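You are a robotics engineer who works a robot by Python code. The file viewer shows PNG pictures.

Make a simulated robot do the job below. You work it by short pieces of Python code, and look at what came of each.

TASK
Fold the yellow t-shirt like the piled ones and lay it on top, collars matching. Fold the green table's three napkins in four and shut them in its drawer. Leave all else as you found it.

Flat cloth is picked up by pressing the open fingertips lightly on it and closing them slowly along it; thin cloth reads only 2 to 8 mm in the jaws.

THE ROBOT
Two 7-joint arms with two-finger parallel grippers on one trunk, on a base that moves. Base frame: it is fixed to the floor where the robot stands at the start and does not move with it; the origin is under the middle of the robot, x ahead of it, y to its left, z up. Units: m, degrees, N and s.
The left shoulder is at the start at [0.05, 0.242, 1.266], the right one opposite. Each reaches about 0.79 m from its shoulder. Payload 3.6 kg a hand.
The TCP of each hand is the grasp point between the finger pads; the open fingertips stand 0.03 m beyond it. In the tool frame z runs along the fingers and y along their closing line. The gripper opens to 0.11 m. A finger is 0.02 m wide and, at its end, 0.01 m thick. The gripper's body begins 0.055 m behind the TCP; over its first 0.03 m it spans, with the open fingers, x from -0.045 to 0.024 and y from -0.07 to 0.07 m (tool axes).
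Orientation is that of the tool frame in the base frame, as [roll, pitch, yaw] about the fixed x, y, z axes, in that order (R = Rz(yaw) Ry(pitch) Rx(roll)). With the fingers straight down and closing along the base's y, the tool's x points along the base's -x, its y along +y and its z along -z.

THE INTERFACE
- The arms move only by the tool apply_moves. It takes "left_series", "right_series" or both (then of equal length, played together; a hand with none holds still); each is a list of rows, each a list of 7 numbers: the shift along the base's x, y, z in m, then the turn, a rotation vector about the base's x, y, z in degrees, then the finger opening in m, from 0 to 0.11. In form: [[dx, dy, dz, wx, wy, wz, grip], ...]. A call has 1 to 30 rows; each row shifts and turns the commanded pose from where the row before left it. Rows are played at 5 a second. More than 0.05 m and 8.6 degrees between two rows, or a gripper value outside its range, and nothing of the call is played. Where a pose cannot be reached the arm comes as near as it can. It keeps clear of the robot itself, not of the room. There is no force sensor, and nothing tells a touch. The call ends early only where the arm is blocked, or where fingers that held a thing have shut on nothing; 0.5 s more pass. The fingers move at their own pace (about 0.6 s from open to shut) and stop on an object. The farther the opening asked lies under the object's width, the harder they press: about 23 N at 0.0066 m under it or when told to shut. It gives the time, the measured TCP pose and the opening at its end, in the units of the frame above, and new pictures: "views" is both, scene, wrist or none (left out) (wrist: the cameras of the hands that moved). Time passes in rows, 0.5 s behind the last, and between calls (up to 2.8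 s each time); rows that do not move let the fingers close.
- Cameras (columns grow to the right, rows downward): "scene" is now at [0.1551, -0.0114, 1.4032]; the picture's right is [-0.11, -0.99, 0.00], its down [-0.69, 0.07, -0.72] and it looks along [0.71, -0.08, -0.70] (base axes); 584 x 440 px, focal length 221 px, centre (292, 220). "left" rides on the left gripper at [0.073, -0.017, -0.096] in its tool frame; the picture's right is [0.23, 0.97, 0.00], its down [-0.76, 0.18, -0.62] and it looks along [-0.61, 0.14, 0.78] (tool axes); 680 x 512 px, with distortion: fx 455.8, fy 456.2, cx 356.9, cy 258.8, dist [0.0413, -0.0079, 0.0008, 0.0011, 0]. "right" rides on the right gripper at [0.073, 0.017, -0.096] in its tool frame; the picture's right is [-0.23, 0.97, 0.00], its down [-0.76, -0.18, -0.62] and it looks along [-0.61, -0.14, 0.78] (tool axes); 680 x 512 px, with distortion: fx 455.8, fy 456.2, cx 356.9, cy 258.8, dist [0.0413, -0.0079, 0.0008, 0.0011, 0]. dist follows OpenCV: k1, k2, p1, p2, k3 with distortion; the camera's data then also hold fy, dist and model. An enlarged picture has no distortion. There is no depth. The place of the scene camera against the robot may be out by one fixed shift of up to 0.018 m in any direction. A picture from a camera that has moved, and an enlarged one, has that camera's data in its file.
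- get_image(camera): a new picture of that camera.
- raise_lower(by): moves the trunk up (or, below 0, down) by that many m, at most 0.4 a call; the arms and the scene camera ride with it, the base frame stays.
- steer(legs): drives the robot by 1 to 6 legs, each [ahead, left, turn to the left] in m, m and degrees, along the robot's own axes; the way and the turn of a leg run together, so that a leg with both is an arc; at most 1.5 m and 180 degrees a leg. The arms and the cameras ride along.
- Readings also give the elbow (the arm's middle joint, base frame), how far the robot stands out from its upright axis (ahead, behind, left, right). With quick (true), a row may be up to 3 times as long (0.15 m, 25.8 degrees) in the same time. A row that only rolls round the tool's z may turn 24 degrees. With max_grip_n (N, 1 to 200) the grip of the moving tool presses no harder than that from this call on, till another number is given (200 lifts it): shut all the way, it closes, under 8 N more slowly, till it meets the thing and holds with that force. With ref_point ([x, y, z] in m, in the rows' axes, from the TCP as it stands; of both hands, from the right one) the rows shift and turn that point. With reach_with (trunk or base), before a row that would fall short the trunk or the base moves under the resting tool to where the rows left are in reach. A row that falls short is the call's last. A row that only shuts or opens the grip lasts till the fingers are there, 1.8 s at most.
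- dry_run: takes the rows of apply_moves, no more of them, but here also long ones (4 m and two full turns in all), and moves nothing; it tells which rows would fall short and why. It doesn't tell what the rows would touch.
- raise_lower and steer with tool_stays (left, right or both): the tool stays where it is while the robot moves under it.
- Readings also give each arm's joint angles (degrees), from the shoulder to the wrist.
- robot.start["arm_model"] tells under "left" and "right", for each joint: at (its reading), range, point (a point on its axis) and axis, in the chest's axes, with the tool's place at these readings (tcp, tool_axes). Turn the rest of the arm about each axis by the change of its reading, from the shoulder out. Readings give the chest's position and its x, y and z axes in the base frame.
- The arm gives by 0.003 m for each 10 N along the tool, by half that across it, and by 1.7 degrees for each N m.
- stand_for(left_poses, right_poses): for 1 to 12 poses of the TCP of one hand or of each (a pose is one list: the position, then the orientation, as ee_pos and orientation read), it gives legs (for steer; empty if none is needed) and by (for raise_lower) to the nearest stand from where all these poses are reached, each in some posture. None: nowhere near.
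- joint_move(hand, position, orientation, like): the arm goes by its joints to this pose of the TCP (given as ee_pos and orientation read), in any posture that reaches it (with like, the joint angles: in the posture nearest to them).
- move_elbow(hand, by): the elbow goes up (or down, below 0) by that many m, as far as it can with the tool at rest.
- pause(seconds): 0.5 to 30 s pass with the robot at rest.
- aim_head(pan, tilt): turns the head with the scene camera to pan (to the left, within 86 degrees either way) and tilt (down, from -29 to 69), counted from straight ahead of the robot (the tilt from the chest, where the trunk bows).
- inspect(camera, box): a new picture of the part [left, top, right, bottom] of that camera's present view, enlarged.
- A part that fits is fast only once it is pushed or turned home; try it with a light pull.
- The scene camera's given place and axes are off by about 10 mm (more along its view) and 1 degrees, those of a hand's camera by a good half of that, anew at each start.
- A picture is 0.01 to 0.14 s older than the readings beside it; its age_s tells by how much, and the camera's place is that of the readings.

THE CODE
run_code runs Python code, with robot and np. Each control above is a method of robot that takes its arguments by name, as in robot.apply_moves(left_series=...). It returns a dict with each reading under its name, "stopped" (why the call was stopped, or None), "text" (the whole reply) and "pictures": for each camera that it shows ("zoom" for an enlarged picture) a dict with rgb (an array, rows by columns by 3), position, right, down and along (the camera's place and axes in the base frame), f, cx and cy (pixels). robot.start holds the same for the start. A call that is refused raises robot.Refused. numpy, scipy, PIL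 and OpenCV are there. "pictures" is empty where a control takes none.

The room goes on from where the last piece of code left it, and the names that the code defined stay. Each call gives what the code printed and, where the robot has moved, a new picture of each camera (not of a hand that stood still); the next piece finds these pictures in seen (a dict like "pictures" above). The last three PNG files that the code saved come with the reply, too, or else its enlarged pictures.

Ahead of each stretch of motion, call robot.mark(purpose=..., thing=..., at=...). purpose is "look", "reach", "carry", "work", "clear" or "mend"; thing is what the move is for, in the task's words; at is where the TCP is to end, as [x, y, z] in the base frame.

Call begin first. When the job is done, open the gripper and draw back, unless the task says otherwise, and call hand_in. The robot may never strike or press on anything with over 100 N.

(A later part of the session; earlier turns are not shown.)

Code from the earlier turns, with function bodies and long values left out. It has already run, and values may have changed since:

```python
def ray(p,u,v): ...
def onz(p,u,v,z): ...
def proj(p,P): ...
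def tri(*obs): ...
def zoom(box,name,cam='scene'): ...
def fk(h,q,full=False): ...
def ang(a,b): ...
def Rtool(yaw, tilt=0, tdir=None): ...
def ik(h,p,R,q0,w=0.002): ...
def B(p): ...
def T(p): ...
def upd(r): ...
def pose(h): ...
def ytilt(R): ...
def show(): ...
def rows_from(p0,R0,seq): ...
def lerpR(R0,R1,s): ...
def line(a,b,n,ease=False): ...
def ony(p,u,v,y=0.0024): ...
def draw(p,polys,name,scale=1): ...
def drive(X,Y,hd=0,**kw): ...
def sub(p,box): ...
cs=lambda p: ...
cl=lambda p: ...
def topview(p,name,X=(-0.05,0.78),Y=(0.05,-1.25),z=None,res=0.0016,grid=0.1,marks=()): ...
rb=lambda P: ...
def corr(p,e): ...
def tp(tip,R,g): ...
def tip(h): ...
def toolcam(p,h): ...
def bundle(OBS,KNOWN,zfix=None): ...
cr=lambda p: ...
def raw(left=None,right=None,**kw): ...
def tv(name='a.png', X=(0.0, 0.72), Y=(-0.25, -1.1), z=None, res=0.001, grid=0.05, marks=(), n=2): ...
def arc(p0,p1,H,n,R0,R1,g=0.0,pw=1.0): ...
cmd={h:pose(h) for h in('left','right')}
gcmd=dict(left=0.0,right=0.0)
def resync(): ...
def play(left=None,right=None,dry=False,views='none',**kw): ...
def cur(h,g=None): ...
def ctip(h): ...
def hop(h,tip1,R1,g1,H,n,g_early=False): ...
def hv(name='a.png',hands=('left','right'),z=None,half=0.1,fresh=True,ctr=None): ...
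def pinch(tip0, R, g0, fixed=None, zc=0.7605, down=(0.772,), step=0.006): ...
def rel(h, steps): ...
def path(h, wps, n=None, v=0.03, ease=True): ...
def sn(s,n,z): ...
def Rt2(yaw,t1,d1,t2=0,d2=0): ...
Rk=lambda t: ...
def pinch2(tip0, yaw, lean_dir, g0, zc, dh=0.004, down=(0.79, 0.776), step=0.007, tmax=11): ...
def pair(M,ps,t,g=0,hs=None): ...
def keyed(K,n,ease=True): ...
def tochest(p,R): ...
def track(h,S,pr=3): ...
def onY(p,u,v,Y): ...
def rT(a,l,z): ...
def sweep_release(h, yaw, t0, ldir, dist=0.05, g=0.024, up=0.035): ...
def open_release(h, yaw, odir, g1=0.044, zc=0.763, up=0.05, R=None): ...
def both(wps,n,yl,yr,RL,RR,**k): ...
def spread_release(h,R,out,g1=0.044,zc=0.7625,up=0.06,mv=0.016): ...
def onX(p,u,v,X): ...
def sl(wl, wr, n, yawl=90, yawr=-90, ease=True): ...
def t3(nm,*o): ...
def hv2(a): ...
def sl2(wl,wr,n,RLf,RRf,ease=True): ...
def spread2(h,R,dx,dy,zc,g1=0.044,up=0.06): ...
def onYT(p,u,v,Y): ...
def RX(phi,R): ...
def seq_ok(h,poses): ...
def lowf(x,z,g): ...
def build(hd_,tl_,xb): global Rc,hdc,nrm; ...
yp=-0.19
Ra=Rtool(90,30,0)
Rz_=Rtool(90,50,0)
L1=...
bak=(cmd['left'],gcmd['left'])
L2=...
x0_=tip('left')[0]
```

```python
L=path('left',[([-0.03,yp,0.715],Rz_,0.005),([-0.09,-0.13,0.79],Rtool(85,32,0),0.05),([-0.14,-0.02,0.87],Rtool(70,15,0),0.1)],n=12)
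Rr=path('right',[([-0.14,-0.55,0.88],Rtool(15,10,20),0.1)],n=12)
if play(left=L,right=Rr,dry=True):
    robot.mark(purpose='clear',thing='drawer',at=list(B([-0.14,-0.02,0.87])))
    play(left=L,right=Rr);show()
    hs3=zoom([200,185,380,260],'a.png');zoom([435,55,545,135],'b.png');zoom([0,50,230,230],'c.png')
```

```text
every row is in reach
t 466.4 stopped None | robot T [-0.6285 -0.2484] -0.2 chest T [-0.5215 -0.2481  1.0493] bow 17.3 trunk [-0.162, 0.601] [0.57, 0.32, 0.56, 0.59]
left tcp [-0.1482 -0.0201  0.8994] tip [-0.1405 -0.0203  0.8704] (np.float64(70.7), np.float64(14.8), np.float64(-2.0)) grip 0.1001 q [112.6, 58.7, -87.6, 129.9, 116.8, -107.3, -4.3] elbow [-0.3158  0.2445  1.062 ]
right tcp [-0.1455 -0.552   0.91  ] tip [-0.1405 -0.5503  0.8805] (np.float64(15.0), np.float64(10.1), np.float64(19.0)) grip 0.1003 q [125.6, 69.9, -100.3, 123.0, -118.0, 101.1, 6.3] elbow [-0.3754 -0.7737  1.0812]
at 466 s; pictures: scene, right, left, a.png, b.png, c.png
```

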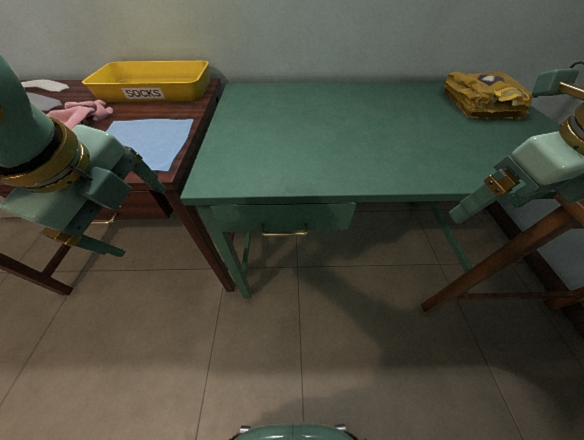

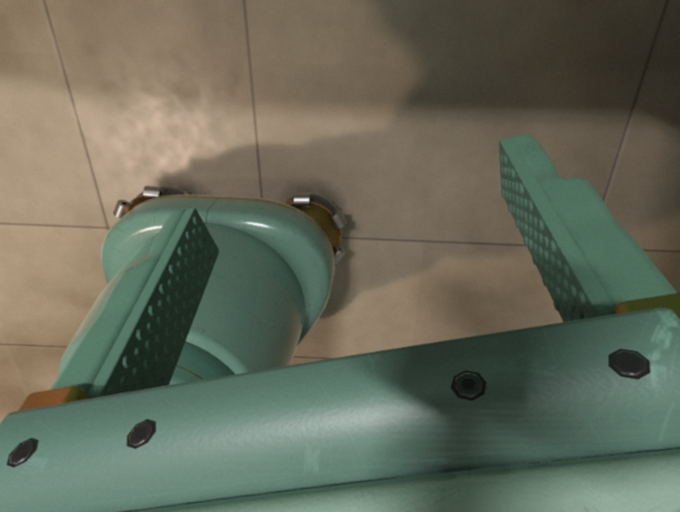

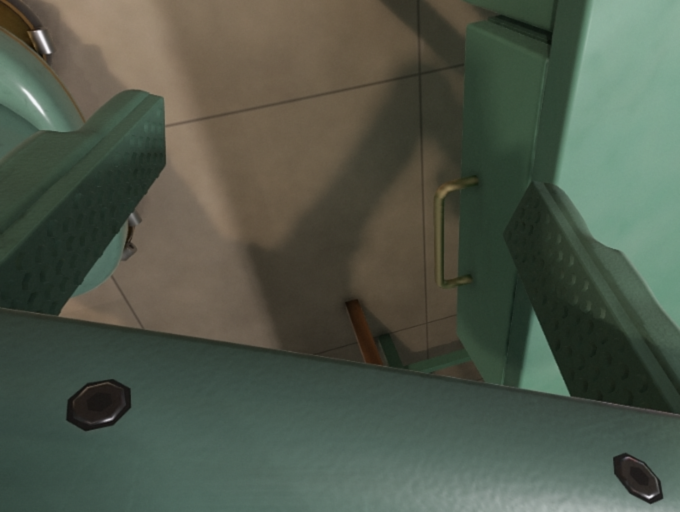

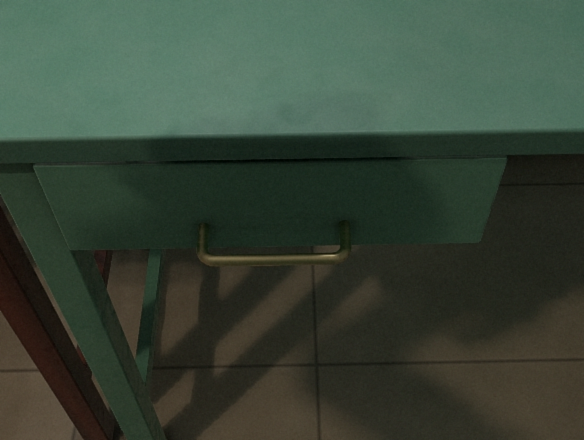

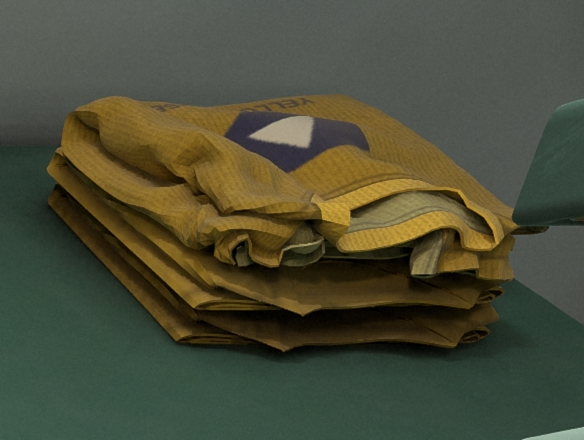

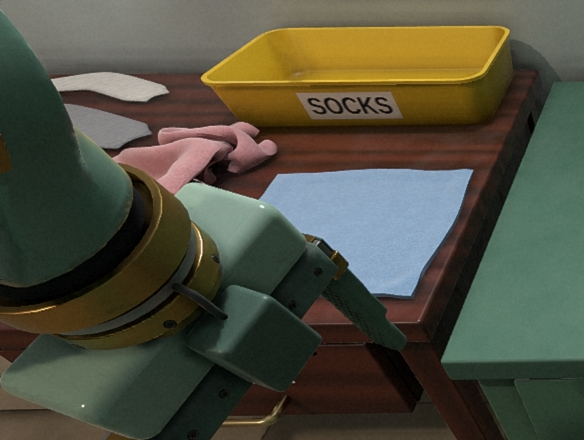

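```python
la=robot.get_image(camera='left')['pictures']['left'];a,b=cs(hs3),cl(la)
t3('footL',(a,202,226),(b,476,182));t3('footR',(a,345,223),(b,470,279));t3('bendL',(a,201,260),(b,440,189));t3('bendR',(a,346,258),(b,441,285))
```

```text
footL [ 0.0102 -0.1739  0.6558] [0.0025, 0.0025]
footR [ 0.0128 -0.2945  0.652 ] [0.0035, 0.0035]
bendL [-0.0223 -0.1748  0.6524] [0.0027, 0.0027]
bendR [-0.0201 -0.2938  0.6496] [0.0023, 0.0023]
at 466 s; pictures: none, as the robot has not moved
```

Request:
hand_in()

```text
Handed in.
```

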